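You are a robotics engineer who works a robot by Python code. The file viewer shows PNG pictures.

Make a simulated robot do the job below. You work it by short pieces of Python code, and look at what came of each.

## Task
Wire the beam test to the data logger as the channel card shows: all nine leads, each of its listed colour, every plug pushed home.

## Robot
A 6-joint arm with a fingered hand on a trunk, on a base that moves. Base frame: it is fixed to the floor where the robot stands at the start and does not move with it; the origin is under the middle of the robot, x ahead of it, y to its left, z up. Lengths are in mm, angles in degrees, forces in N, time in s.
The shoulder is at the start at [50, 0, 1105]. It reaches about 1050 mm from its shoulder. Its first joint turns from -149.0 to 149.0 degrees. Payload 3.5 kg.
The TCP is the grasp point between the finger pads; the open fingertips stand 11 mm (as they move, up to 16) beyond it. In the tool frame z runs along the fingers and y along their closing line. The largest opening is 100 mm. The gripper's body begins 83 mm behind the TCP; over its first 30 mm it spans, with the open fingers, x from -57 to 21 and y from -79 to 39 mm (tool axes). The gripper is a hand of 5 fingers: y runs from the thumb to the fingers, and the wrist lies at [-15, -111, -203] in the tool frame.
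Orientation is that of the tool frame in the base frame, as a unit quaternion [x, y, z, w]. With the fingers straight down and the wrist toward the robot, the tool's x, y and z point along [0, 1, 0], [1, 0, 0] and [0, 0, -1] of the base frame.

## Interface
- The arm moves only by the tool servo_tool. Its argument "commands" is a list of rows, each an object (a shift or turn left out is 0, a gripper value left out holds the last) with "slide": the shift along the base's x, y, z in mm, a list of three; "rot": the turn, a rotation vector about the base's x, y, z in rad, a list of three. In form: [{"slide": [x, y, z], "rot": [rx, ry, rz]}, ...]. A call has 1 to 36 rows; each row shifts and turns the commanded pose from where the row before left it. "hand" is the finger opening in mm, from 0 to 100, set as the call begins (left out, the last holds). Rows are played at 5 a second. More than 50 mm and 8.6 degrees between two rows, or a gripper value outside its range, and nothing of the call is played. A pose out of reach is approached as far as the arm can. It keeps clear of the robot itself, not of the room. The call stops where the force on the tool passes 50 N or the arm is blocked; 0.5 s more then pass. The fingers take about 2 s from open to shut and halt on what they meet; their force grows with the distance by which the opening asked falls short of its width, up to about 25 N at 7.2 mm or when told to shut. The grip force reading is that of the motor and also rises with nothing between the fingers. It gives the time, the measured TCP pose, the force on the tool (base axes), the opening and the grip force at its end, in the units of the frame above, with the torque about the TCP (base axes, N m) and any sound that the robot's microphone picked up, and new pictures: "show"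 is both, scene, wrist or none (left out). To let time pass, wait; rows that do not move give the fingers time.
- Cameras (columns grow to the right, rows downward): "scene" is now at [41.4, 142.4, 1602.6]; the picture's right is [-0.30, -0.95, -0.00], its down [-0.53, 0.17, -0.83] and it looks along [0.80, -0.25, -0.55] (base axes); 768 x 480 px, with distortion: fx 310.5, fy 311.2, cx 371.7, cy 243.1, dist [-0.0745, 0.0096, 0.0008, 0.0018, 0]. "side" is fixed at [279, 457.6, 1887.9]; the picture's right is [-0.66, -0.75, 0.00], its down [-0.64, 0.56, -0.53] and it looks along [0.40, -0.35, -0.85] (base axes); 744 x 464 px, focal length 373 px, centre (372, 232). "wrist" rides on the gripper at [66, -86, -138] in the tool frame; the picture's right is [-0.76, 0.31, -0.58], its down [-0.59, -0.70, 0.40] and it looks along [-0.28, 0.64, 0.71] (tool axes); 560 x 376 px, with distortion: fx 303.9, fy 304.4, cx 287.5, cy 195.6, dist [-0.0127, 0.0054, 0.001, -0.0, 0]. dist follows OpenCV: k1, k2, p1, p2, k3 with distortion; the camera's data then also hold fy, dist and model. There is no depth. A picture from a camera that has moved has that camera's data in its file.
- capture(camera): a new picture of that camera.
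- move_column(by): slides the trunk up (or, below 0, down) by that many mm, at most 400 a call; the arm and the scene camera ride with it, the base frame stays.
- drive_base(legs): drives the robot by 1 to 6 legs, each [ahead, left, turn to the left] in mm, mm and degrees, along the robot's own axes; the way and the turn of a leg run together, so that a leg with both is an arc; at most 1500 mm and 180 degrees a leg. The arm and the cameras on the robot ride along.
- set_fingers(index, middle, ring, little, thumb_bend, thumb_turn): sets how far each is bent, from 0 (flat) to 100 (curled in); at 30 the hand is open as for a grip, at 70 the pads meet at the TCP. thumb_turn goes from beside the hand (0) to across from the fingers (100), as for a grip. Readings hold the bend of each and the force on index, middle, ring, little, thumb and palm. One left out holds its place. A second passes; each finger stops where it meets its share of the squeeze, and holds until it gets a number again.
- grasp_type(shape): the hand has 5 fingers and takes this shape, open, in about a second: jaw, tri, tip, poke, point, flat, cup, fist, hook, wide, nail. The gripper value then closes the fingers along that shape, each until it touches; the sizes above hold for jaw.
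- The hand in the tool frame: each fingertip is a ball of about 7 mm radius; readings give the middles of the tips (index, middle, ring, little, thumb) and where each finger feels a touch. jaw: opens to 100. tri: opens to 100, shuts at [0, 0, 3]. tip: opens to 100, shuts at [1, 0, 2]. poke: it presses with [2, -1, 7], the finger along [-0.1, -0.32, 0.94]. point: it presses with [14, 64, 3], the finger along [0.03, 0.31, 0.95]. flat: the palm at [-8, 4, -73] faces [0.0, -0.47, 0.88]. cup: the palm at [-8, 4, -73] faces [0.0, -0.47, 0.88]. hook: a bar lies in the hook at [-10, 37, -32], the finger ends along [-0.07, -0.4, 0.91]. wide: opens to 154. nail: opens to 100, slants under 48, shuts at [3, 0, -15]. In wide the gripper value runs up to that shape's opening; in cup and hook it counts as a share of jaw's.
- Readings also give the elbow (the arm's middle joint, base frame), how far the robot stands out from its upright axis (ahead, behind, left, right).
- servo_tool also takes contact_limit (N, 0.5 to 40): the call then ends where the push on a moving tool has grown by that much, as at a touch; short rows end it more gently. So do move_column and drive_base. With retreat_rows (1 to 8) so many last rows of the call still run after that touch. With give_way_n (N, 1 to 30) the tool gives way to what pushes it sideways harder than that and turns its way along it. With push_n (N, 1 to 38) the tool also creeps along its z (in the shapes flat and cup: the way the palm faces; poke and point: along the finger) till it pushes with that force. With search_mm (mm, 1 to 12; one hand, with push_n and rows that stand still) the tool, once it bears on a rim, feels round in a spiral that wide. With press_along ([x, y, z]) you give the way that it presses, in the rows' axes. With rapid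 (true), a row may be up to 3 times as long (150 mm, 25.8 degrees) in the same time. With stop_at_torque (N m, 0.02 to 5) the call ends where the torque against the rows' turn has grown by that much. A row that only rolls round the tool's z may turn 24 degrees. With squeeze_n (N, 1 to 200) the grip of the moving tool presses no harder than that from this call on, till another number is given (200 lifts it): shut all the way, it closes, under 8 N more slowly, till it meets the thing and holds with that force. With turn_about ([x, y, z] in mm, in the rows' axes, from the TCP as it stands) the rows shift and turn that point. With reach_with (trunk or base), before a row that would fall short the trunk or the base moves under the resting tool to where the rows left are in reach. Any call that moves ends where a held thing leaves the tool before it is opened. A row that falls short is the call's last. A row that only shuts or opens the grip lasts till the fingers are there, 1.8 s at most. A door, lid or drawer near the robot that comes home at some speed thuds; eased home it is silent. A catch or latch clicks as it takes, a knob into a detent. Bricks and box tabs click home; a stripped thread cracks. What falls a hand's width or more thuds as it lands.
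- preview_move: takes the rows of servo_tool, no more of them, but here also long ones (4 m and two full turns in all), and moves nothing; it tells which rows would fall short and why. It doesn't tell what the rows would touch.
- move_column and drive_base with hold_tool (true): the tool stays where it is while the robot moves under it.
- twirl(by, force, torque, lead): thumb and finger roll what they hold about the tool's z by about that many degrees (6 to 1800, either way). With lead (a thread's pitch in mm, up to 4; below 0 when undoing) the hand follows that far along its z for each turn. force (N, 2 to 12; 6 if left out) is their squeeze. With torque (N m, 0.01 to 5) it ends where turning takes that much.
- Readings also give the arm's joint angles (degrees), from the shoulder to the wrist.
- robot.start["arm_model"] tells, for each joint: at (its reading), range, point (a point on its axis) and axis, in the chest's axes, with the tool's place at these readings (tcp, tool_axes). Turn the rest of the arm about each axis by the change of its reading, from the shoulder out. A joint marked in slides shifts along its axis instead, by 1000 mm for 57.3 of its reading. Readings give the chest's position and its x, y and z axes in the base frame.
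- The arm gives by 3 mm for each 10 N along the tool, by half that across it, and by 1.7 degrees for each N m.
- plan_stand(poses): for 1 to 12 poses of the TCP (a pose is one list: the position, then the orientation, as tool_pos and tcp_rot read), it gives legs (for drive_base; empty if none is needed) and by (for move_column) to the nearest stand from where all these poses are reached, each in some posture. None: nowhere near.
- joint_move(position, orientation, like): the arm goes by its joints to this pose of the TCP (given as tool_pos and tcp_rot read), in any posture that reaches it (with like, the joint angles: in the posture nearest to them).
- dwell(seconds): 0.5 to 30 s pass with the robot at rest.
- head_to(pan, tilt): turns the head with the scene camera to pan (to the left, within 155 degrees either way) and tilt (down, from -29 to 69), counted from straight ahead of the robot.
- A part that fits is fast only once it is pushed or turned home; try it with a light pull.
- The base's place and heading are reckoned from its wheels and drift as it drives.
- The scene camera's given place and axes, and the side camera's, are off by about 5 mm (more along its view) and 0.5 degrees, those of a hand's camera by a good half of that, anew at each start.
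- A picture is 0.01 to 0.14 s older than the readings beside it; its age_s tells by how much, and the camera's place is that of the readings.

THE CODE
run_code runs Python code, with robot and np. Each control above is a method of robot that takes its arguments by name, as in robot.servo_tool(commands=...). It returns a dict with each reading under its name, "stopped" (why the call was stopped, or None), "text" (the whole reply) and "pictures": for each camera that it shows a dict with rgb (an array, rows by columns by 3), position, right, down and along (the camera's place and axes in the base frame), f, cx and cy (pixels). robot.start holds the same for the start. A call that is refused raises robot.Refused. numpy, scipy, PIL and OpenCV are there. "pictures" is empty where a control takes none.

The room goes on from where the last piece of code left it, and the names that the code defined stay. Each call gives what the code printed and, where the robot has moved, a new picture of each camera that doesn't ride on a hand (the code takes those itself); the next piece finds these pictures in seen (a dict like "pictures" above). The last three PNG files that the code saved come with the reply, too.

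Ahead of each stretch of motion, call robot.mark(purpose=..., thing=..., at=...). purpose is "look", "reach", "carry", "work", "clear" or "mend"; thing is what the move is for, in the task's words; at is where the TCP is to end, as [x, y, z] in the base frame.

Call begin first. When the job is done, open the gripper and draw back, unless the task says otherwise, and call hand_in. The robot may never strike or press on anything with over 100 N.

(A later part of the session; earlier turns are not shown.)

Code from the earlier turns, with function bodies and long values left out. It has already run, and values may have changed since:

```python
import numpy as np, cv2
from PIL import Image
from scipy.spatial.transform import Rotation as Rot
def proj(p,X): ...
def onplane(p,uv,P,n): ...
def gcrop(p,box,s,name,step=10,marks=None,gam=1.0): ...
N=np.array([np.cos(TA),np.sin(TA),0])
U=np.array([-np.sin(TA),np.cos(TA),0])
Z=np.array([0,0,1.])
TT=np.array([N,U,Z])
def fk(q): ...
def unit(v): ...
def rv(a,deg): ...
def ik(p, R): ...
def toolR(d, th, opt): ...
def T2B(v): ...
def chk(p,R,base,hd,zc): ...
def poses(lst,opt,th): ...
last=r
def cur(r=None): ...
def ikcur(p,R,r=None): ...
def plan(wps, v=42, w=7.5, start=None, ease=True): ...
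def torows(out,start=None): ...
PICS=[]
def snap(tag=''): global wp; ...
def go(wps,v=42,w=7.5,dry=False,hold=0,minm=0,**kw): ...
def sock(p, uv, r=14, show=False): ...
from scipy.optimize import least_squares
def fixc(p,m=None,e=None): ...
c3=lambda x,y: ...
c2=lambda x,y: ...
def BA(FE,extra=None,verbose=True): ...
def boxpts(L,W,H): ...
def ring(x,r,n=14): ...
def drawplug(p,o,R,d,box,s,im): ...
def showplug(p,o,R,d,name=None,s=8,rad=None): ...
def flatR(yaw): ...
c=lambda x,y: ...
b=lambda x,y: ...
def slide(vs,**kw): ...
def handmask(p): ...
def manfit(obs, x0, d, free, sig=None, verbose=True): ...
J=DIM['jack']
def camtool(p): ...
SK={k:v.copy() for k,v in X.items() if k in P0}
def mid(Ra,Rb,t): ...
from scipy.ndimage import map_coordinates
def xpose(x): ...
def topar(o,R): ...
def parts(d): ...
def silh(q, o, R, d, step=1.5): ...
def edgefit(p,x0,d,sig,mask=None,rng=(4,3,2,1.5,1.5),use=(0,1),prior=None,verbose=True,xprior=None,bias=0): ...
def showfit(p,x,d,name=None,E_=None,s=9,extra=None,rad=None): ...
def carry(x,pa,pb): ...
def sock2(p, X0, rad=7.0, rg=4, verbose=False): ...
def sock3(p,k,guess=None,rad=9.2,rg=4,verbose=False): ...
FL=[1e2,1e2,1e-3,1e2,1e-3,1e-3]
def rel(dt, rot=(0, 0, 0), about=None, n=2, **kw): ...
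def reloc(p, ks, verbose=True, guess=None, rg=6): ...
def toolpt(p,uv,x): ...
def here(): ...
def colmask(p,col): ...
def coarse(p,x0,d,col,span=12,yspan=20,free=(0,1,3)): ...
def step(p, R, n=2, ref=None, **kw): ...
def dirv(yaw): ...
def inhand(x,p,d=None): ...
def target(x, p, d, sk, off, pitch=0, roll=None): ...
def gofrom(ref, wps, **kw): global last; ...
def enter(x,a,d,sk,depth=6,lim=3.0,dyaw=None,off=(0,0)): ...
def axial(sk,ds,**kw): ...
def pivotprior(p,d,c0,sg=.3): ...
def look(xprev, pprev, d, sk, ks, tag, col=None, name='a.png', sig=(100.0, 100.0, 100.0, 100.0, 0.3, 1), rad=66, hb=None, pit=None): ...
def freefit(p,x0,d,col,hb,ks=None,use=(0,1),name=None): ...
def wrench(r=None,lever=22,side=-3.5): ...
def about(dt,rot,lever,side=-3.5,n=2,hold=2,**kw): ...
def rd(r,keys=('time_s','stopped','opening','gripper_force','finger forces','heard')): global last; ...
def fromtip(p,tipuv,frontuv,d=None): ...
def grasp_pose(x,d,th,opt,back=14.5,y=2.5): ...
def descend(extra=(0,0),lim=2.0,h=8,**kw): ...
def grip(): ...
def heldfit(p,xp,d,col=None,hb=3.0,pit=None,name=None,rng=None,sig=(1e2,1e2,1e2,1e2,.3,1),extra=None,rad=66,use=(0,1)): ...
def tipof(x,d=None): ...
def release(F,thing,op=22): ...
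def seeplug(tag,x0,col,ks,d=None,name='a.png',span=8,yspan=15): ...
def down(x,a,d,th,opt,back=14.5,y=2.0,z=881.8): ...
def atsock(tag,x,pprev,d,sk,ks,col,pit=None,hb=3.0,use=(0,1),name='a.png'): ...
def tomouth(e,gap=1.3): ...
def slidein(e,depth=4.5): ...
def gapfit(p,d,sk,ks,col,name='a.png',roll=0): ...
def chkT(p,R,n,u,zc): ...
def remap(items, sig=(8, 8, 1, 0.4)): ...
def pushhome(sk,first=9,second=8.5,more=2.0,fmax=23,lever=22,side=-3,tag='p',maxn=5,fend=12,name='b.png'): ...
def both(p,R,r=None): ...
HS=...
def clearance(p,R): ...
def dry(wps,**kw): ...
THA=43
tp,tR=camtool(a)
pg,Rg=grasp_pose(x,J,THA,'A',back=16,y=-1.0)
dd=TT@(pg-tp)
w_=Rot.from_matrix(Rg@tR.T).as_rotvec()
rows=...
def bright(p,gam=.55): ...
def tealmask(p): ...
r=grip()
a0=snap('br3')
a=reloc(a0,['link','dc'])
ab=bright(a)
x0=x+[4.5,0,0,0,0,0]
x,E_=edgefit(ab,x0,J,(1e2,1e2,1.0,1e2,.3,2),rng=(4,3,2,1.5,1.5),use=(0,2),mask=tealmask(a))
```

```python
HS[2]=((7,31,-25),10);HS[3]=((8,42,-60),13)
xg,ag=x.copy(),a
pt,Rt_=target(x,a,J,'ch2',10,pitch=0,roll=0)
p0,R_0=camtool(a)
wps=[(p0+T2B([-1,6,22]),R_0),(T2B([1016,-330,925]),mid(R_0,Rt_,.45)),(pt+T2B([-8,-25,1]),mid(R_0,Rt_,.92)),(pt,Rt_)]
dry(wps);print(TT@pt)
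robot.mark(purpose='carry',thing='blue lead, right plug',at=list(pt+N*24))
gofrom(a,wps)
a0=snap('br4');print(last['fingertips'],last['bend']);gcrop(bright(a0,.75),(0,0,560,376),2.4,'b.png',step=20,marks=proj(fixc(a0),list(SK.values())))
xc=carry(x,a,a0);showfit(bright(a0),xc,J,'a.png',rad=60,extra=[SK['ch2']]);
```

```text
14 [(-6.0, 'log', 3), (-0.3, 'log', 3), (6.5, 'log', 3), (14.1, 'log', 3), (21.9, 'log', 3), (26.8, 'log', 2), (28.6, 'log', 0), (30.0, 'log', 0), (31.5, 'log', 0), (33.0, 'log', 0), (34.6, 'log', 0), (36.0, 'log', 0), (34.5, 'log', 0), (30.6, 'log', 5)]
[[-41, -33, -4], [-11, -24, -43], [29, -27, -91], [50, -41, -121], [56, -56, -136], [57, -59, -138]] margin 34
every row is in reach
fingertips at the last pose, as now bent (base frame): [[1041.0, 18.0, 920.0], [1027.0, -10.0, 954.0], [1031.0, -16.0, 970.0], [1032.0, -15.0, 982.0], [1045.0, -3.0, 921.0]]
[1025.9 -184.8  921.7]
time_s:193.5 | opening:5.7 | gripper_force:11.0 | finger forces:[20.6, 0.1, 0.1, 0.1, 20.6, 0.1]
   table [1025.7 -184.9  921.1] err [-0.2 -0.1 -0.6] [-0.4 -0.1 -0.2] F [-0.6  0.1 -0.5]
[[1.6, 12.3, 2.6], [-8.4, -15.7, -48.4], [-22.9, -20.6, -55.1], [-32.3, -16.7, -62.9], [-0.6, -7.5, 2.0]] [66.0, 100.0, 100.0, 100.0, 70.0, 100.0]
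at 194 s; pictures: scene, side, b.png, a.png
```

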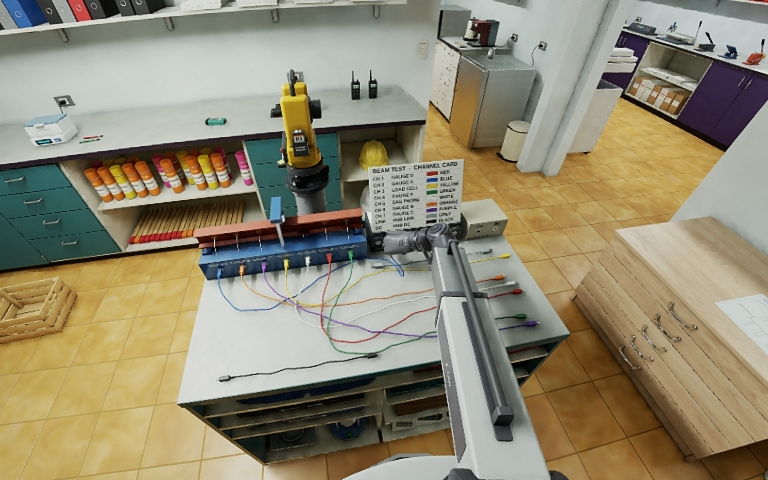

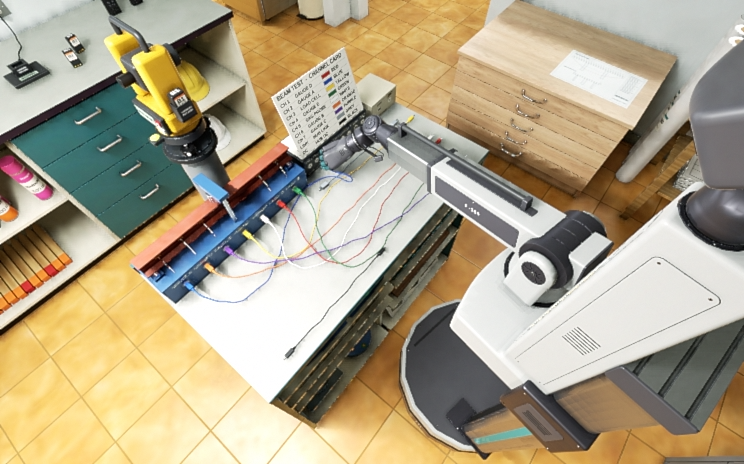

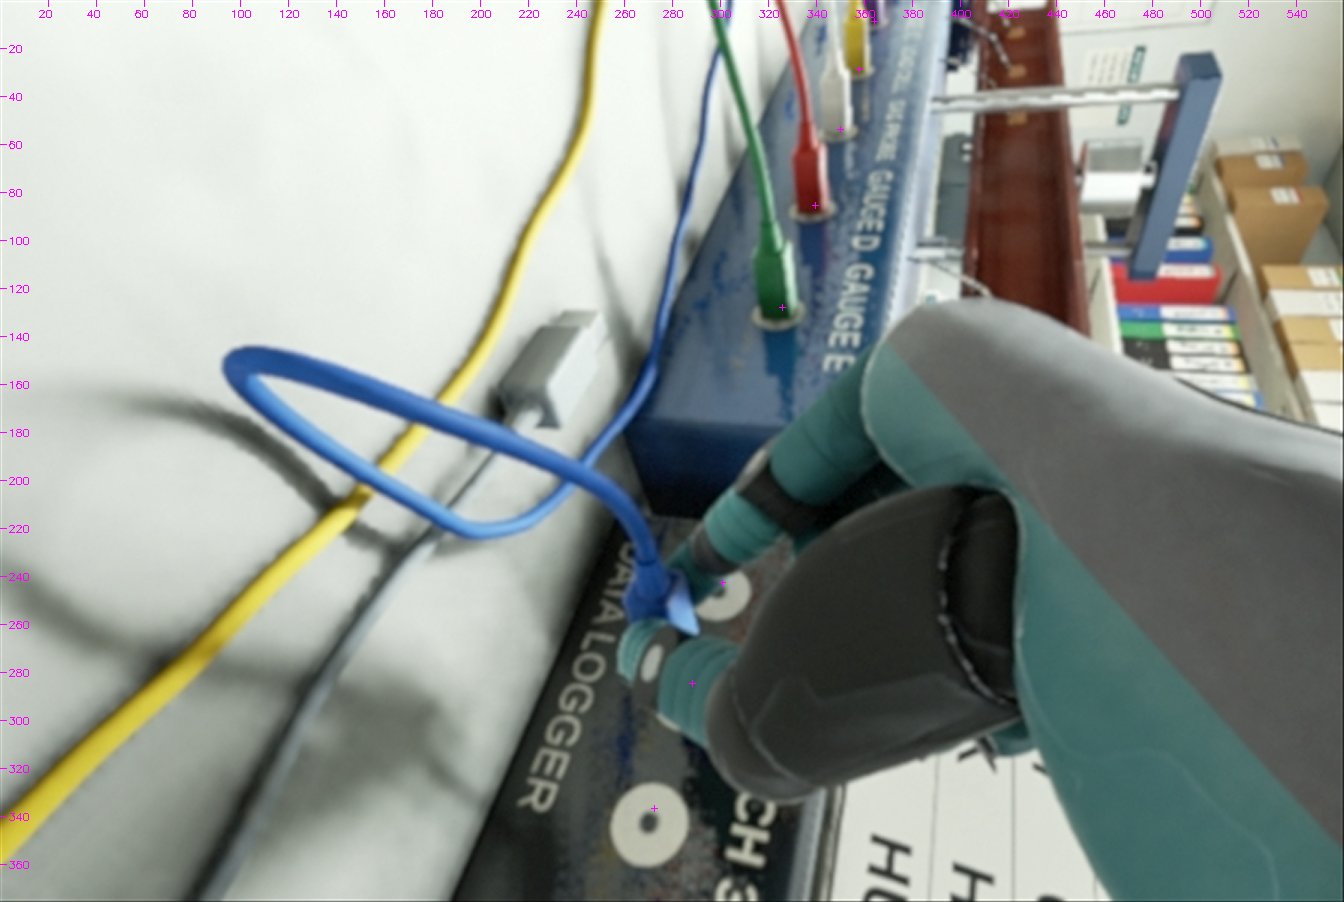

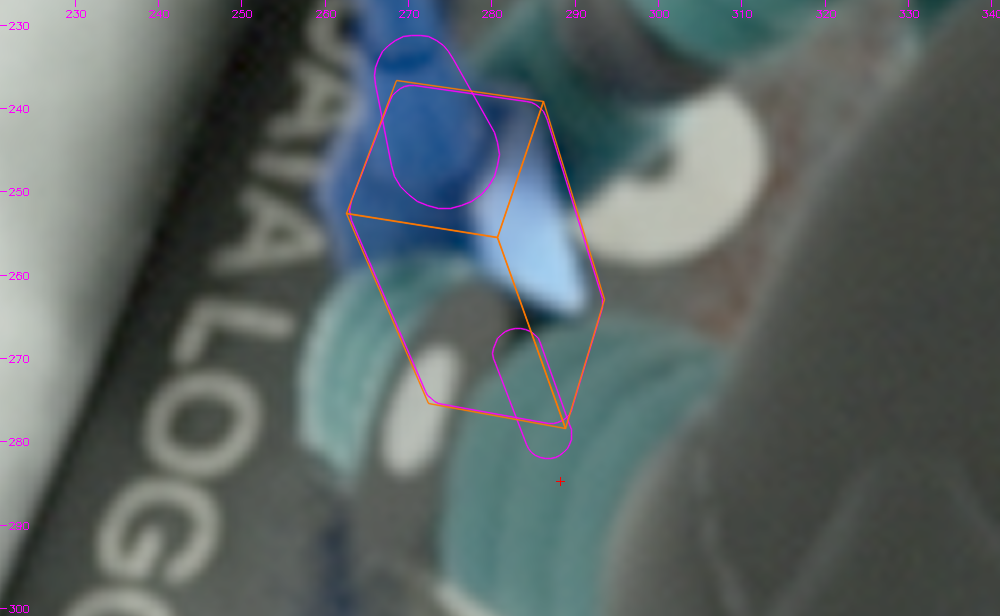

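```python
rd(robot.dwell(seconds=0.8));print(last['fingertips'][0],last['fingertips'][4])
a0=snap('br5');a=reloc(a0,['ch1','ch3'],rg=8)
im=gcrop(bright(a,.7),(250,222,305,282),14,None,step=5);im2=gcrop(bright(ag,.5),(250,222,305,282),14,None,step=5)
Image.fromarray(np.hstack([im,im2])).save('a.png')
```

```text
time_s:194.8 | opening:6.7 | gripper_force:11.3 | finger forces:[9.3, 0.0, 0.0, 0.1, 9.5, 0.0]
[1.3, 13.8, 2.7] [2.2, -9.2, 3.6]
reloc ['ch1', 'ch3'] shift [-2.   2.2  0.8] rot [-0.03, -0.01, 0.07] res [-0.1, -0.1, 2.5, 0.0]
at 195 s; pictures: scene, side, a.png
```

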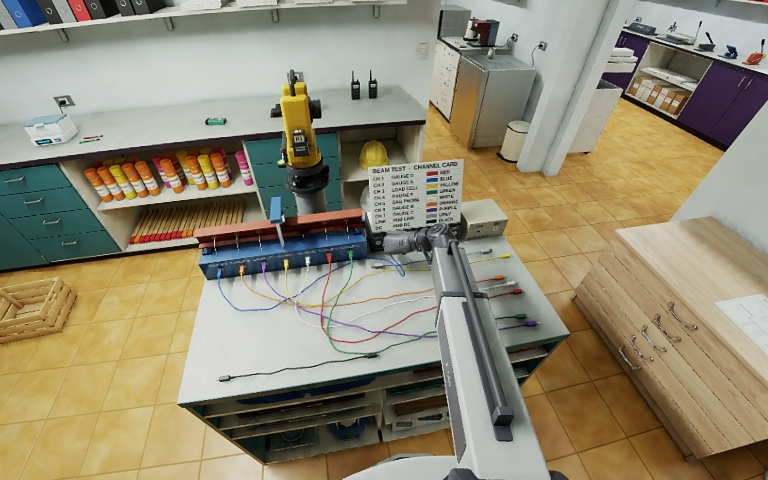

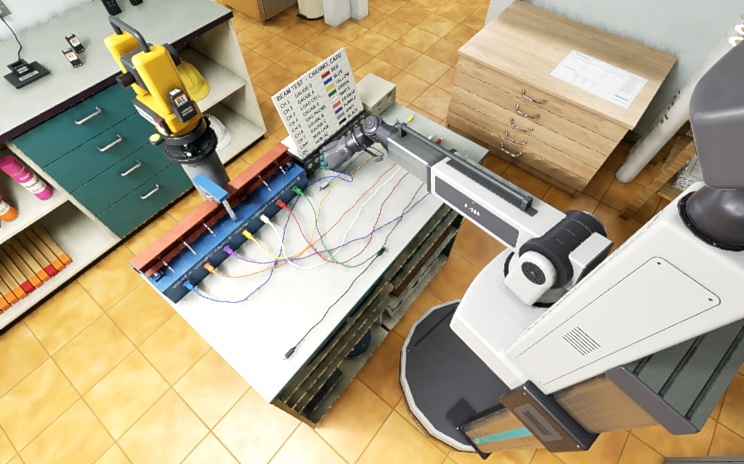

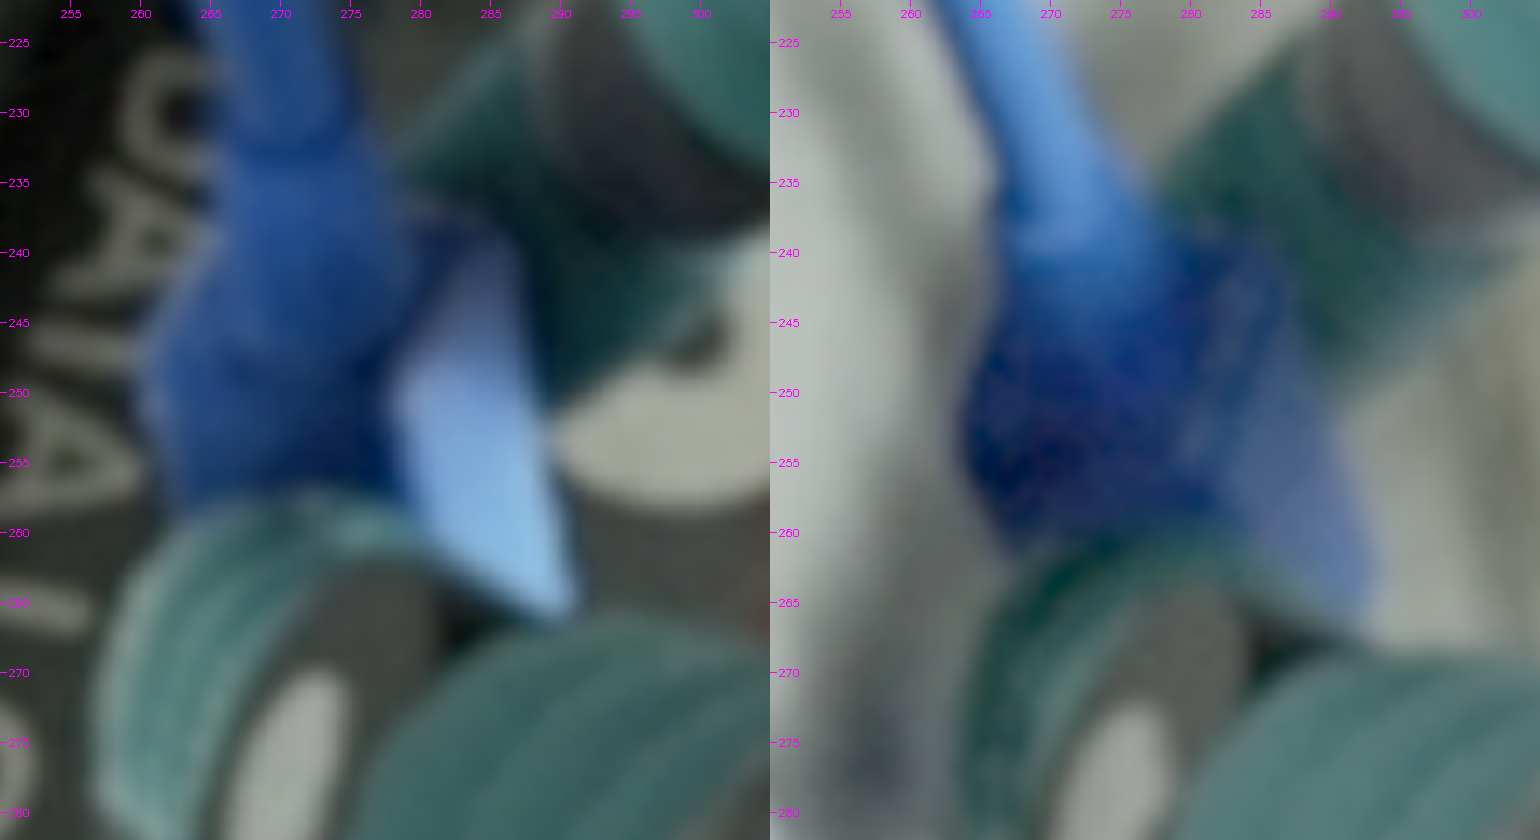

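```python
print(a['obs'])
def reloc2(p,obs,verbose=True,sg=(2,2,2,.12,.12,.12)):
    Xs=np.array([SK[k] for k in obs]);O=np.array(list(obs.values()))
    f=lambda e:np.r_[(proj(fixc(p,None,e),Xs)-O).ravel()/.2,e/np.array(sg)]
    s=least_squares(f,np.zeros(6));e=s.x;q=fixc(p,np.zeros(6),e);q['obs']=obs
    if verbose: print('reloc',list(obs),'shift',TT@e[:3],'rot',np.round(e[3:],2).tolist(),'res',np.round(s.fun[:-6]*.2,1).tolist())
    return q
def ringfit(p,k,guess,mask=None,rad=9.2,show=False):
    # ring edge fit that only trusts edge points with a bright inside and a dark, colourless outside
    q=fixc(p);X0=onplane(q,guess,SK[k],N);rgb=p['rgb'].astype(np.float32);g=rgb.min(2);sat=rgb.max(2)-g
    th=np.radians(np.arange(0,360,5.));Cc=np.outer(np.cos(th),U)+np.outer(np.sin(th),Z);d=np.zeros(2);b=.5
    hm=cv2.dilate(tealmask(p) if mask is None else mask,np.ones((3,3),np.uint8))
    for rg in(4,2.5,1.5,1.5):
        uv=proj(q,X0+rad*Cc)+d;t_=np.roll(uv,-1,0)-np.roll(uv,1,0);n=np.c_[t_[:,1],-t_[:,0]];n/=np.linalg.norm(n,axis=1)[:,None]
        if (n[0]@(uv[0]-uv.mean(0)))<0:n=-n
        t=np.arange(-rg-1,rg+1.01,.25);Lx=uv[:,:1]+t*n[:,:1];Ly=uv[:,1:]+t*n[:,1:]
        pr=map_coordinates(g,[Ly,Lx],order=1,mode='nearest');gr=pr[:,:-8]-pr[:,8:];tt=t[4:-4]
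        w_=np.maximum(gr-.75*gr.max(1,keepdims=True),0);tm=(w_*tt).sum(1)/np.maximum(w_.sum(1),1e-9)
        ok=(gr.max(1)>.5*np.percentile(gr.max(1),80))&(uv[:,0]>2)&(uv[:,0]<557)&(uv[:,1]>2)&(uv[:,1]<373)&(map_coordinates(hm,[Ly,Lx],order=0,mode='nearest').max(1)==0)&(np.abs(tm)<rg-.1)
        E_=uv+tm[:,None]*n
        f=lambda v:np.r_[((proj(q,X0+rad*Cc)+v[:2]-E_)*n).sum(1)[ok]+v[2],(v[2]-.55)*1.5]
        s=least_squares(f,np.r_[d,b],loss='cauchy',f_scale=.25);d=s.x[:2];b=s.x[2]
    if show: print(k,'n',ok.sum(),'b',round(b,2),'med',round(float(np.median(np.abs(s.fun))),2),proj(q,X0)[0]+d)
    return proj(q,X0)[0]+d
obs={'ch1':ringfit(a0,'ch1',(299.3,245.8),show=True),'ch3':ringfit(a0,'ch3',(270.3,342.5),show=True)}
a=reloc2(a0,obs)
def tipsmid(p): r=p['r'];return (np.array(r['fingertips'][0])+np.array(r['fingertips'][4]))/2
def matpt(x,p): o,R=xpose(x);tp,tR=camtool(p);return R.T@(tp+tR@tipsmid(p)-o)
Pm=matpt(xg,ag);print('pinch on plug',Pm)
def pinchprior(p,Pm,sg=(.6,.8,.6)):
    tp,tR=camtool(p);m=tipsmid(p)
    def f(x):
        o,R=xpose(x);return (tR.T@(o+R@Pm-tp)-m)/np.array(sg)
    return f
def aboutpinch(x,p,Pm,dy=0,dp=0,dr=0):
    x=np.array(x,float)+[0,0,0,dy,dp,dr];o,R=xpose(x);tp,tR=camtool(p);x[:3]=TT@(tp+tR@tipsmid(p)-R@Pm);return x
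xc=aboutpinch(carry(xg,ag,a),a,Pm,-6,0,14);ab=bright(a,.7)
hm=tealmask(a)*0;hm[257:,:289]=1;hm[267:]=1
x,E_=edgefit(ab,xc,J,(1e2,1e2,1e2,1e2,1e2,1e2),rng=(2.5,2,1.5,1.5),use=(0,2),mask=hm,prior=pinchprior(a,Pm));showfit(ab,x,J,'a.png',E_,rad=40,s=14,extra=[SK['ch2']]);inhand(x,a)
print('e',TT@(SK['ch2']-tipof(x)))
```

```text
{'ch1': array([299.7, 246.6]), 'ch3': array([268.7, 341.1])}
ch1 n 38 b 0.5 med 0.05 [299.6 246.4]
ch3 n 72 b 0.84 med 0.06 [270.8 342.6]
reloc ['ch1', 'ch3'] shift [0.3 3.7 0.1] rot [0.0, -0.0, 0.04] res [-0.0, 0.0, 0.0, -0.0]
pinch on plug [-16.1  -1.1   2.8]
br5 fit [1045.  -179.8  916.5   -8.1   -0.3   15.6] sd [0.5 0.9 0.5 2.2 1.3 3.2] n 39 med|e| 0.38 mean 0.01
   centre in tool [1.5 4.  7. ] tcp [1028.1 -182.   922.7]
e [ 9.2 -0.1  0.7]
at 195 s; pictures: a.png
```

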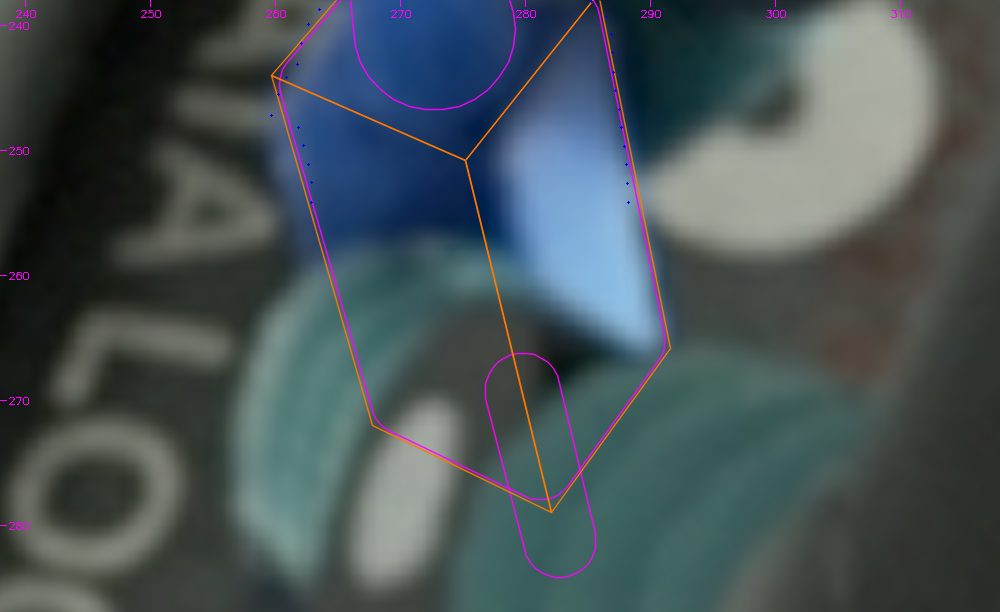

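```python
def edge3(d,name):
    # name: two of f,b (front, back) l,r t,u (top, under); returns the inner edge's two ends and the outward direction
    r=d.get('r',1.2);lim={'f':(0,-r,1),'b':(0,-d['L']+r,-1),'l':(1,d['W']/2-r,1),'r':(1,-d['W']/2+r,-1),'t':(2,d['H']/2-r,1),'u':(2,-d['H']/2+r,-1)}
    A_=np.array([-r,d['W']/2-r,d['H']/2-r]);B_=np.array([-d['L']+r,-d['W']/2+r,-d['H']/2+r]);nn=np.zeros(3)
    for ch in name[:2]: i,v,s_=lim[ch];A_[i]=v;B_[i]=v;nn[i]=s_
    return A_,B_,unit(nn),r
def manres(q,x,d,pts):
    o,R=xpose(x);out=[]
    for name,uv,sg in pts:
        uv=np.array(uv,float)
        if name=='pt': continue
        if name[0]=='s':   # sleeve silhouette, either side
            A_=np.array([-d['L'],0,0]);B_=np.array([-d['L']-d['sl'],0,0]);P=proj(q,o+np.array([A_,B_])@R.T);e_=P[1]-P[0];t=np.clip((uv-P[0])@e_/(e_@e_),0,1);X=o+R@(A_+(B_-A_)*t)
            rr=(d['s0']+(d['s1']-d['s0'])*t)*q['f']/((X-q['position'])@q['along']);out.append((np.linalg.norm(uv-P[0]-t*e_)-rr)/sg);continue
        A_,B_,nn,r=edge3(d,name);inner=name.endswith('i')
        if inner: A_=A_+r*nn;B_=B_+r*nn
        P=proj(q,o+np.array([A_,B_,(A_+B_)/2+nn])@R.T);e_=P[1]-P[0];t=np.clip((uv-P[0])@e_/(e_@e_),0,1);nv=unit(np.array([e_[1],-e_[0]]))
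        if nv@(P[2]-P[0])<0: nv=-nv
        if inner: out.append(nv@(uv-P[0])/sg);continue
        X=o+R@(A_+(B_-A_)*t);c_=P[0]+t*e_;dist=np.linalg.norm(uv-c_)*np.sign(nv@(uv-c_)) if t in(0,1) else nv@(uv-c_)
        out.append((dist-r*q['f']/((X-q['position'])@q['along'])-.2)/sg)
    return np.array(out)
def manfit(p,x0,d,pts,prior=None,sig=None,sk=None):
    q=fixc(p);x0=np.array(x0,float);sig=np.array(sig or [1e2]*6)
    s=least_squares(lambda x:np.r_[manres(q,x,d,pts),(x-x0)/sig,prior(x) if prior else []],x0,loss='soft_l1',f_scale=1.5);x=s.x;cov=np.linalg.pinv(s.jac.T@s.jac)
    Jt=np.array([(TT@tipof(x+1e-3*v,d)-TT@tipof(x,d))/1e-3 for v in np.eye(6)]).T
    print('fit',x,'sd',np.sqrt(np.diag(cov)),'tip sd',np.sqrt(np.diag(Jt@cov@Jt.T)));print('  res',np.round(manres(q,x,d,pts)*[p_[2] for p_ in pts],1).tolist(),'prior',prior(x) if prior else None)
    if sk: print('  to socket',TT@(SK[sk]-tipof(x,d)))
    return x
pts=[('lt',(287.2,241.3),.5),('lt',(288.1,247),.5),('lt',(290.4,259.1),.3),('lt',(291.4,263.8),.3),('ft',(290.9,266.3),.5),('bl',(279.3,236.1),.6),('bl',(285,238.3),.6),('bu',(264.3,239.1),.4),('bu',(260.7,244.9),.4),('ru',(260,251.3),.4),('ru',(262.3,258.4),.4),('rti',(278,250.6),.9),('rti',(280,259.9),.9),('bti',(278.6,247.7),.9),('bti',(282.5,240.9),.9),('s',(265.3,234),.5),('s',(277.3,233.5),.5)]
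x=manfit(a,xc,J,pts,pinchprior(a,Pm),sk='ch2');manfit(a,xc,J,pts,None,sk='ch2');manfit(a,xc,J,pts[:11],pinchprior(a,Pm),sk='ch2')
def showA(p,x,d,name,box=(245,215,315,295),s=11,gam=.7,extra=None):
    q=fixc(p);o,R=xpose(x);im=gcrop(bright(p,gam),box,s,None,step=5);f=lambda uv:np.round((np.array(uv)-box[:2])*s).astype(np.int32)
    for P in silh(q,o,R,d)[1]: cv2.polylines(im,[f(P)],True,(255,0,255),1,cv2.LINE_AA)
    for nm in('rt','bt','br'):
        A_,B_,nn,r=edge3(d,nm);cv2.polylines(im,[f(proj(q,o+np.array([A_+r*nn,B_+r*nn])@R.T))],False,(255,120,0),1,cv2.LINE_AA)
    if extra is not None:
        for e_ in f(proj(q,extra)): cv2.drawMarker(im,tuple(map(int,e_)),(255,0,0),cv2.MARKER_CROSS,9,1)
    if name: Image.fromarray(im).save(name)
    return im
showA(a,x,J,'a.png',extra=[SK['ch2']]);inhand(x,a)
```

```text
fit [1044.8 -180.3  917.1   -7.8    0.5    7.2] sd [0.6 0.6 0.4 1.7 1.  2.6] tip sd [0.6 1.  0.6]
  res [0.9, 0.6, 0.2, 0.1, -0.1, -0.8, -0.5, 0.2, 0.1, 1.6, 1.5, 1.1, 0.7, -0.2, -0.2, -0.2, 0.7] prior [ 0.1  0.1 -0.8]
  to socket [ 9.5  0.4 -0. ]
fit [1035.4 -185.3  920.1   -4.9   -2.2    5.7] sd [1.9 1.1 0.7 1.8 1.1 2.4] tip sd [1.9 1.3 0.7]
  res [0.2, 0.1, 0.1, 0.2, -0.3, -0.6, -1.0, -0.1, 0.2, 0.3, 0.1, 0.6, 0.5, -1.9, -1.5, -0.4, 0.4] prior None
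  to socket [18.8  4.6 -2.4]
fit [1044.8 -179.8  916.9   -5.3    0.3   10. ] sd [0.6 0.7 0.4 1.9 1.4 4.8] tip sd [0.6 1.1 0.7]
  res [1.4, 0.9, 0.1, -0.1, 0.0, 0.1, 0.3, 0.2, -0.1, 0.9, 1.1] prior [ 0.3 -0.3 -0.5]
  to socket [ 9.3 -0.8  0.2]
   centre in tool [1.4 3.4 6.6] tcp [1028.1 -182.   922.7]
at 195 s; pictures: a.png
```

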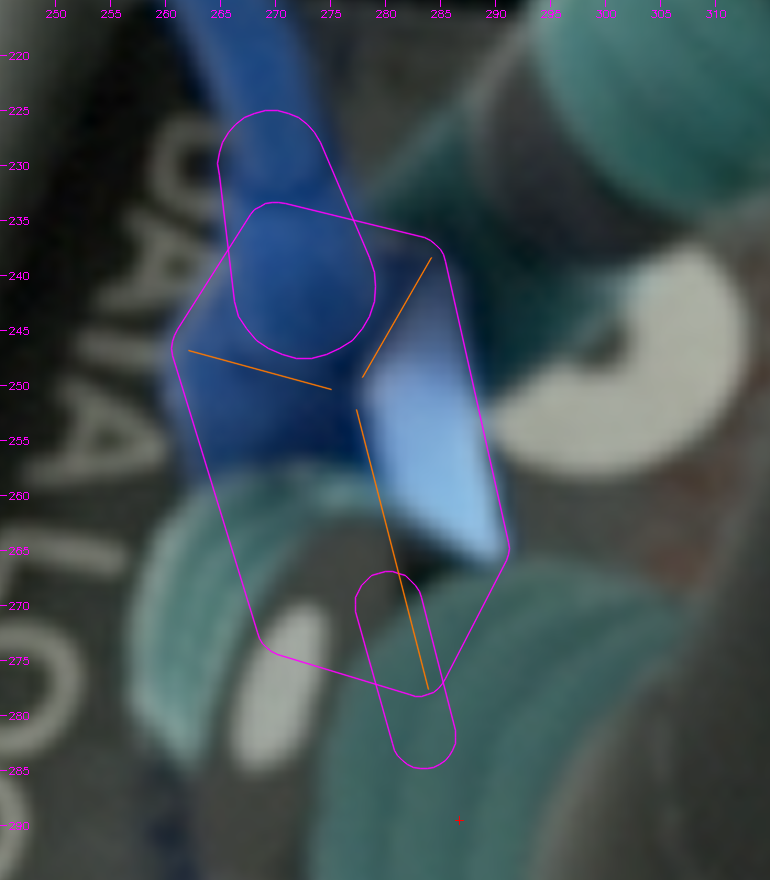

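```python
JA=dict(J,r=1.0,W=11.6,H=11.6)
x=manfit(a,xc,JA,pts,pinchprior(a,Pm),sk='ch2');x2=manfit(a,xc,JA,pts[:11],pinchprior(a,Pm),sk='ch2')
x=(x+x2)/2
pt,Rt_=target(x,a,J,'ch2',2.0,pitch=0,roll=x[5]);tp,tR=camtool(a);print(TT@(pt-tp),np.degrees(TT@Rot.from_matrix(Rt_@tR.T).as_rotvec()),clearance(pt+N*16.5,Rt_))
x5,a5=x.copy(),a
step(pt,Rt_,n=3,ref=a)
a0=snap('br6');print(last['fingertips'][0],last['fingertips'][4],TT@np.array(last['force']))
def relocA(p,ks,ref=None,show=False):
    q=fixc(p);obs={}
    if ref is not None:
        tp0,_=camtool(ref[0]);tp1,_=camtool(ref[1]);q=fixc(p,None,np.r_[fixc(ref[1])['position']-fixc(ref[0])['position'],0,0,0])
    for k in ks:
        g=proj(q,SK[k])[0]
        if 0<g[0]<560 and 0<g[1]<376: obs[k]=ringfit(p,k,g,show=show)
    return reloc2(p,obs)
raw5=[p for p in PICS if p['tag']=='br5'][0]
a=relocA(a0,['ch1','ch3'],ref=(raw5,a5),show=True)
xc=carry(x,a5,a);print('carried',xc,TT@(SK['ch2']-tipof(xc)))
Image.fromarray(np.hstack([showA(a,xc,JA,None,extra=[SK['ch2']]),showA(a5,x5,JA,None)])).save('a.png')
```

```text
fit [1045.1 -180.7  916.8   -8.1   -0.1    4.6] sd [0.5 0.7 0.4 1.8 1.  2.1] tip sd [0.5 1.1 0.6]
  res [0.5, 0.2, 0.1, 0.1, -0.3, -0.9, -1.0, -0.2, 0.0, 0.5, 0.3, 0.5, 0.2, -1.1, -0.7, -0.1, 0.9] prior [-0.2 -0.1 -0.3]
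  to socket [9.1 0.8 0.4]
fit [1045.1 -179.7  916.2   -4.3   -2.1   11.3] sd [0.5 0.6 0.3 1.6 1.  3.1] tip sd [0.5 1.  0.5]
  res [0.4, 0.1, -0.0, 0.0, 0.1, 0.0, -0.1, 0.2, -0.1, 0.2, 0.1] prior [-0.1 -0.6  0. ]
  to socket [ 9.1 -1.2  1.5]
[ 7.1 -3.3  0.4] [-0.1 -1.1  5.6] (4.6, 'log', 1)
time_s:195.8 | opening:6.6 | gripper_force:11.1 | finger forces:[10.1, 0.0, 0.0, 0.0, 10.2, 0.0]
[1.3, 13.8, 2.7] [-0.8, -7.7, 3.1] [0.4 0.2 0.4]
ch1 n 34 b 0.55 med 0.06 [299.5 243.4]
ch3 n 69 b 0.8 med 0.1 [267.6 335.8]
reloc ['ch1', 'ch3'] shift [1.3 3.8 1.1] rot [0.02, -0.01, 0.02] res [-0.0, 0.1, 0.0, -0.1]
carried [1051.5 -182.5  916.1   -0.9    0.     7.7] [2.6 0.8 1.1]
at 196 s; pictures: scene, side, a.png
```

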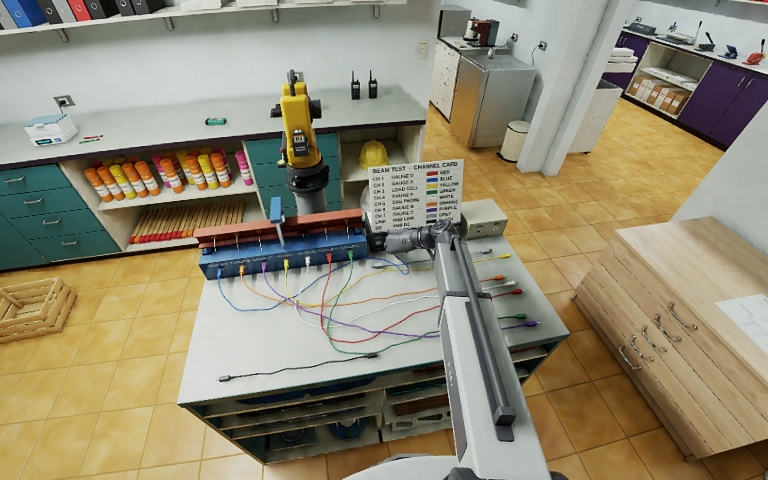

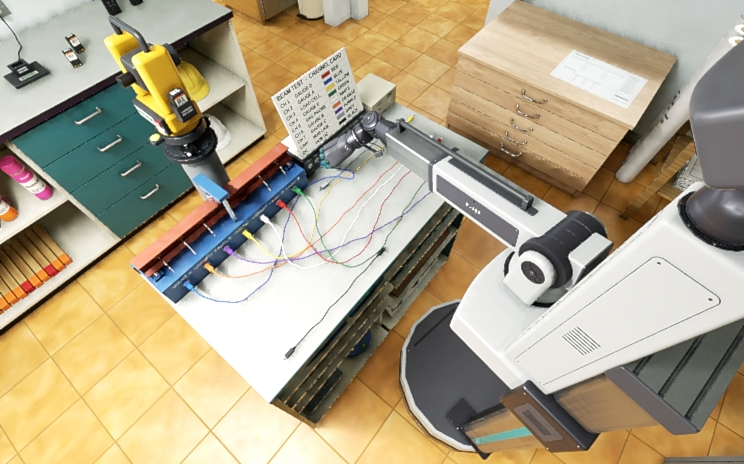

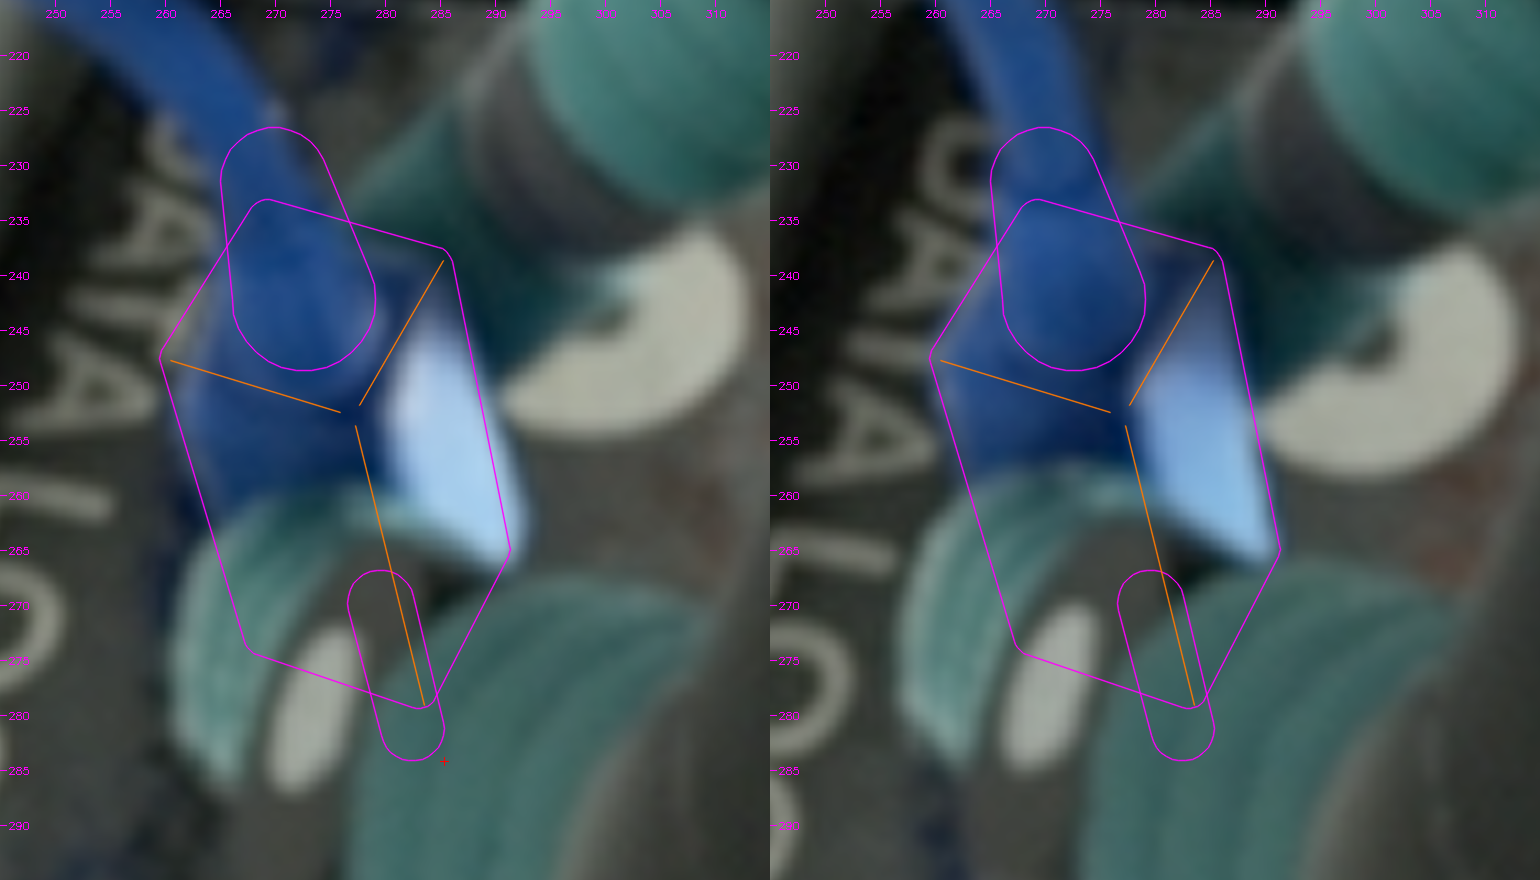

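```python
def chroma_edges(p,x,d,names,rg=2.0,chan=None,ymax=None,nper=6):
    # edge points along named silhouette edges, from the fall of the plug's colour going outward
    q=fixc(p);o,R=xpose(x);img=p['rgb'].astype(np.float32);g=chan(img);out=[]
    for name,t0,t1 in names:
        A_,B_,nn,r=edge3(d,name);P=proj(q,o+np.array([A_,B_,(A_+B_)/2+nn])@R.T);e_=P[1]-P[0];nv=unit(np.array([e_[1],-e_[0]]))
        if nv@(P[2]-P[0])<0: nv=-nv
        for t in np.linspace(t0,t1,max(2,int(np.linalg.norm(e_)*(t1-t0)/2.5)+1)):
            uv=P[0]+t*e_+nv*(r*1.9+.2);tt=np.arange(-rg-1,rg+1.01,.25);L_=uv+tt[:,None]*nv
            pr=np.mean([map_coordinates(g,[L_[:,1]+j*e_[1]/np.linalg.norm(e_),L_[:,0]+j*e_[0]/np.linalg.norm(e_)],order=1) for j in(-1,0,1)],0);gr=pr[:-8]-pr[8:];t4=tt[4:-4]
            w_=np.maximum(gr-.7*gr.max(),0)
            if gr.max()>6 and 0<gr.argmax()<len(gr)-1: out.append((name,tuple(uv+nv*(w_*t4).sum()/w_.sum()),.5))
    return out
BLUE=lambda im:im[...,2]-np.maximum(im[...,0],im[...,1])
def chan_img(p,chan,box=(245,215,315,295),s=11):
    g=chan(p['rgb'].astype(np.float32));g=np.clip(g*3+60,0,255).astype(np.uint8);return gcrop(np.dstack([g]*3),box,s,None,step=5)
Image.fromarray(np.hstack([gcrop(a,(250,222,305,282),14,None,step=5),chan_img(a,BLUE,(250,222,305,282),14)])).save('a.png')
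```

```text
at 196 s; pictures: a.png
```

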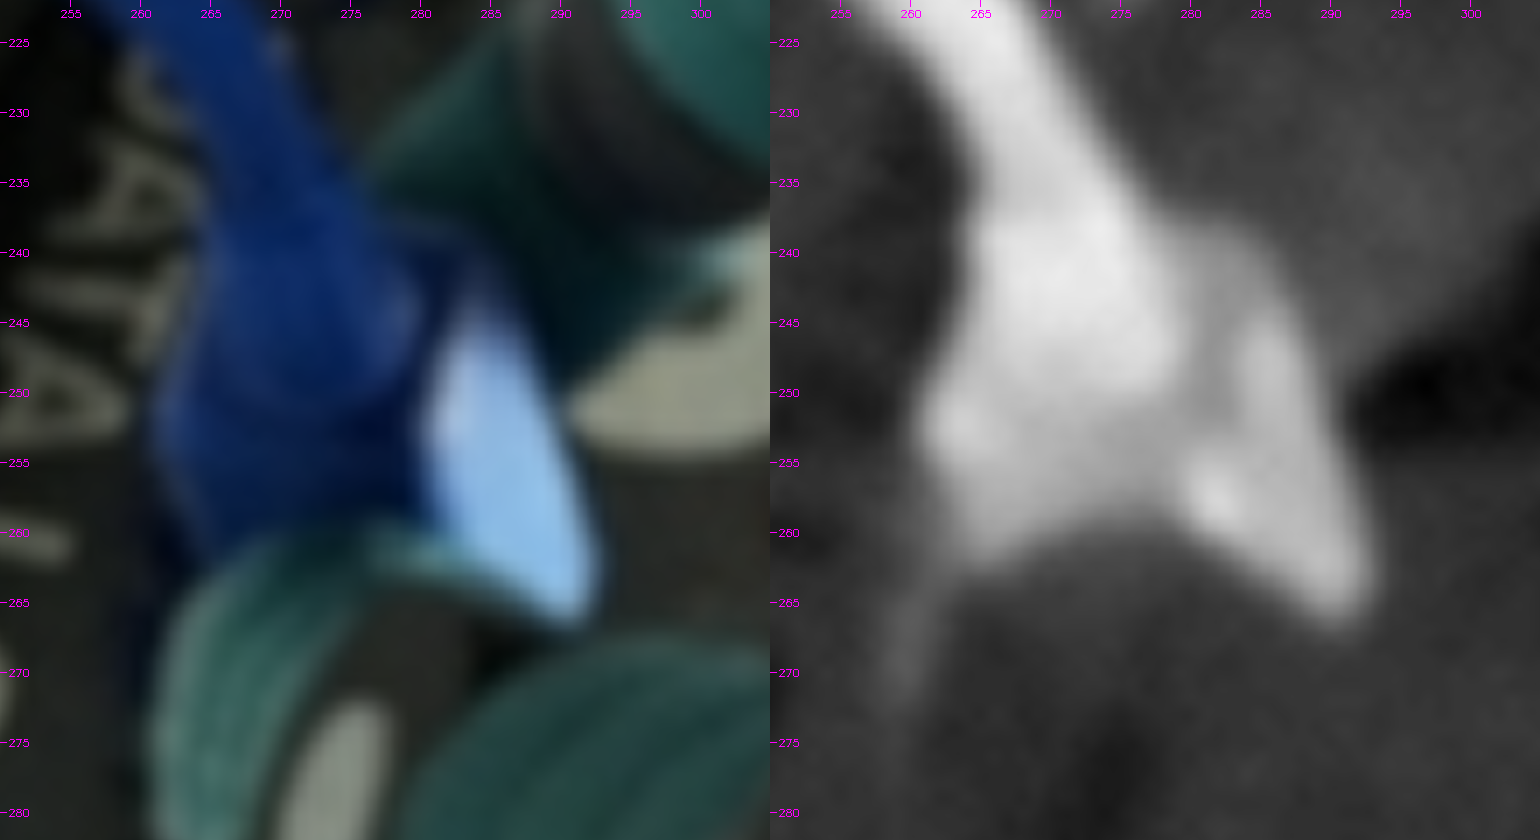

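```python
def chanpic(p,chan,gain=3):
    g=np.clip(chan(p['rgb'].astype(np.float32))*gain+60,0,255).astype(np.uint8);q=dict(p);q['rgb']=np.dstack([g]*3);return q
def thumbmask(p,y0=253):
    t=tealmask(p).copy();t[:y0]=0;t[:,:245]=0;t[320:]=0;t[:,300:]=0
    n,lab,st,_=cv2.connectedComponentsWithStats(t);keep=np.isin(lab,[i for i in range(1,n) if st[i,4]>60 and st[i,1]+st[i,3]>y0+14])
    m=np.zeros(t.shape,np.uint8);ys,xs=np.nonzero(keep)
    if len(xs):
        top=(xs<286);cv2.fillConvexPoly(m,cv2.convexHull(np.c_[xs[top],ys[top]].astype(np.int32)),1);m[keep]=1
    return m
P1=[p for p in PICS if p['tag']=='br1'][0];q1_=reloc(P1,['ch7','dc','link'])
for d_ in(J,JA,dict(J,r=1.2,W=11.4,H=11.4,L=26.8,s0=3.5,s1=2.3)):
    x_,E_=edgefit(chanpic(q1_,BLUE),[1010.5,-477.6,877.7,-91.2,0,0],d_,FL,rng=(2,1.5,1.5),use=(0,),mask=thumbmask(q1_,268))
im0=showfit(chanpic(q1_,BLUE),x_,d_,None,E_,rad=45,s=8)
JA=d_
xg2,E_=edgefit(chanpic(ag,BLUE,6),xg,JA,(1e2,.5,.4,1e2,.3,3),rng=(2,1.5,1.5),use=(0,),mask=thumbmask(ag),xprior=[1021,-477.9,877.75,-88.5,0,0]);Pm=matpt(xg2,ag);print(Pm)
im1=showA(chanpic(ag,BLUE,6),xg2,JA,None,gam=1,s=7)
ims=[im1]
for p_,x0 in((a5,x5),(a,aboutpinch(xc,a,Pm,4,0,-5))):
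    x_,E_=edgefit(chanpic(p_,BLUE),x0,JA,(1e2,1e2,1e2,1e2,1e2,1e2),rng=(2.5,2,1.5,1.5),use=(0,),mask=thumbmask(p_),prior=pinchprior(p_,Pm));print('  e',TT@(SK['ch2']-tipof(x_)),pinchprior(p_,Pm)(x_))
    im=showA(chanpic(p_,BLUE),x_,JA,None,gam=1,s=7,extra=[SK['ch2']])
    for e_ in E_: cv2.circle(im,tuple(int(v) for v in (e_-[245,215])*7),2,(0,0,255),-1)
    ims.append(im)
x=x_
Image.fromarray(np.hstack(ims)).save('a.png');Image.fromarray(im0).save('b.png')
```

```text
reloc ['ch7', 'dc', 'link'] shift [-0.7  2.2  1.4] rot [-0.01, -0.02, 0.0] res [-0.0, -0.0, -0.0, 0.0, 0.0, -0.0]
br1 fit [1010.4 -478.1  877.7  -92.5    0.     0. ] sd [0.1 0.2 0.  0.5 0.  0. ] n 54 med|e| 0.32 mean -0.29
br1 fit [1010.9 -478.5  877.7  -91.    -0.    -0. ] sd [0.1 0.2 0.  0.5 0.  0. ] n 58 med|e| 0.4 mean 0.4
br1 fit [1010.7 -478.5  877.7  -91.6   -0.    -0. ] sd [0.1 0.2 0.  0.4 0.  0. ] n 57 med|e| 0.19 mean 0.06
br3 fit [1021.7 -477.8  877.8  -86.5    0.1   -2.8] sd [0.5 0.4 0.2 1.  0.3 1.5] n 37 med|e| 0.22 mean -0.02
[-16.6  -1.3   2.8]
br5 fit [1045.1 -179.   916.    -2.8   -2.7   11.4] sd [0.7 2.1 1.1 5.8 3.  2.2] n 37 med|e| 0.2 mean -0.1
  e [ 9.  -2.2  1.9] [ 0.6 -0.5 -0.5]
br6 fit [1052.2 -179.9  917.1    7.7    1.3    1.9] sd [0.5 0.5 0.3 1.1 0.7 2. ] n 38 med|e| 0.22 mean -0.19
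  e [ 2.1 -4.  -0.2] [ 1.  -1.  -0.1]
at 196 s; pictures: a.png, b.png
```

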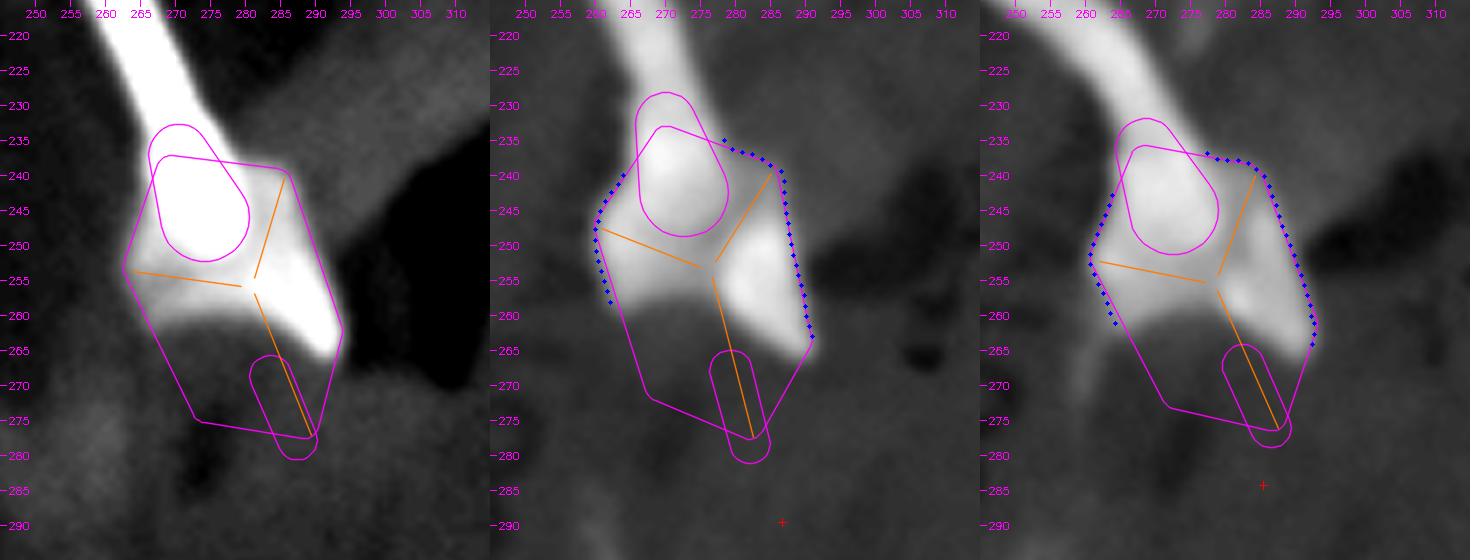

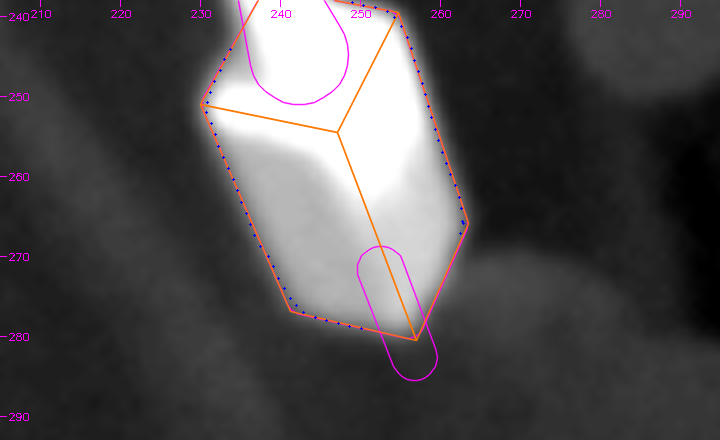

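```python
def fitA(p,x0,d,chan,Pm,sk=None,name='a.png',gain=3,prev=None):
    x,E_=edgefit(chanpic(p,chan,gain),x0,d,(1e2,1e2,1e2,6,3,8),rng=(3,2,1.5,1.5),use=(0,),mask=thumbmask(p),prior=pinchprior(p,Pm))
    e=TT@(SK[sk]-tipof(x,d)) if sk else None;print('  e',e,'prior',pinchprior(p,Pm)(x),'tips',p['r']['fingertips'][0],p['r']['fingertips'][4])
    im=showA(chanpic(p,chan,gain),x,d,None,gam=1,s=8,extra=[SK[sk]] if sk else None)
    for e_ in E_: cv2.circle(im,tuple(int(v) for v in (e_-[245,215])*8),2,(0,0,255),-1)
    Image.fromarray(np.hstack([im,showA(p,x,d,None,s=8)]+([gcrop(bright(prev,.7),(245,215,315,295),8,None,step=5)] if prev else []))).save(name);return x,e
def lookA(tag,x,aprev,rawprev,d,chan,Pm,sk,ks,gain=3):
    a0=snap(tag);a=relocA(a0,ks,ref=(rawprev,aprev));x,e=fitA(a,carry(x,aprev,a),d,chan,Pm,sk,gain=gain,prev=aprev);return x,a,a0,e
xx=aboutpinch(x,a,np.array([-16.6,-1.3,2.8]),0,0,0);xx=x.copy();o,R=xpose(x);pin_=o+R@Pm;xx[3]-=1;o,R=xpose(xx);xx[:3]=TT@(pin_-R@Pm)
pt,Rt_=target(xx,a,J,'ch2',1.6,pitch=xx[4]);tp,tR=camtool(a);print(TT@(pt-tp),np.degrees(TT@Rot.from_matrix(Rt_@tR.T).as_rotvec()))
step(pt,Rt_,n=2,ref=a)
x,a,a0,e=lookA('br7',x,a,a0,JA,BLUE,Pm,'ch2',['ch1','ch3'])
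```

```text
[-0.3  0.7 -0.3] [-0.  -0.  -7.3]
time_s:196.7 | opening:6.1 | gripper_force:10.9 | finger forces:[9.8, 0.0, 0.0, 0.0, 10.0, 0.0]
reloc ['ch1', 'ch3'] shift [1.2 3.9 1.3] rot [-0.03, -0.03, 0.05] res [-0.1, 0.0, 0.1, -0.0]
br7 fit [1052.8 -181.9  917.5    0.8    1.5    1.9] sd [0.5 0.4 0.3 1.  0.7 2. ] n 38 med|e| 0.22 mean -0.19
  e [ 1.4 -0.2 -0.7] prior [ 1.3 -1.3  0.2] tips [1.3, 13.8, 2.7] [-0.4, -8.2, 2.4]
at 197 s; pictures: scene, side, a.png
```

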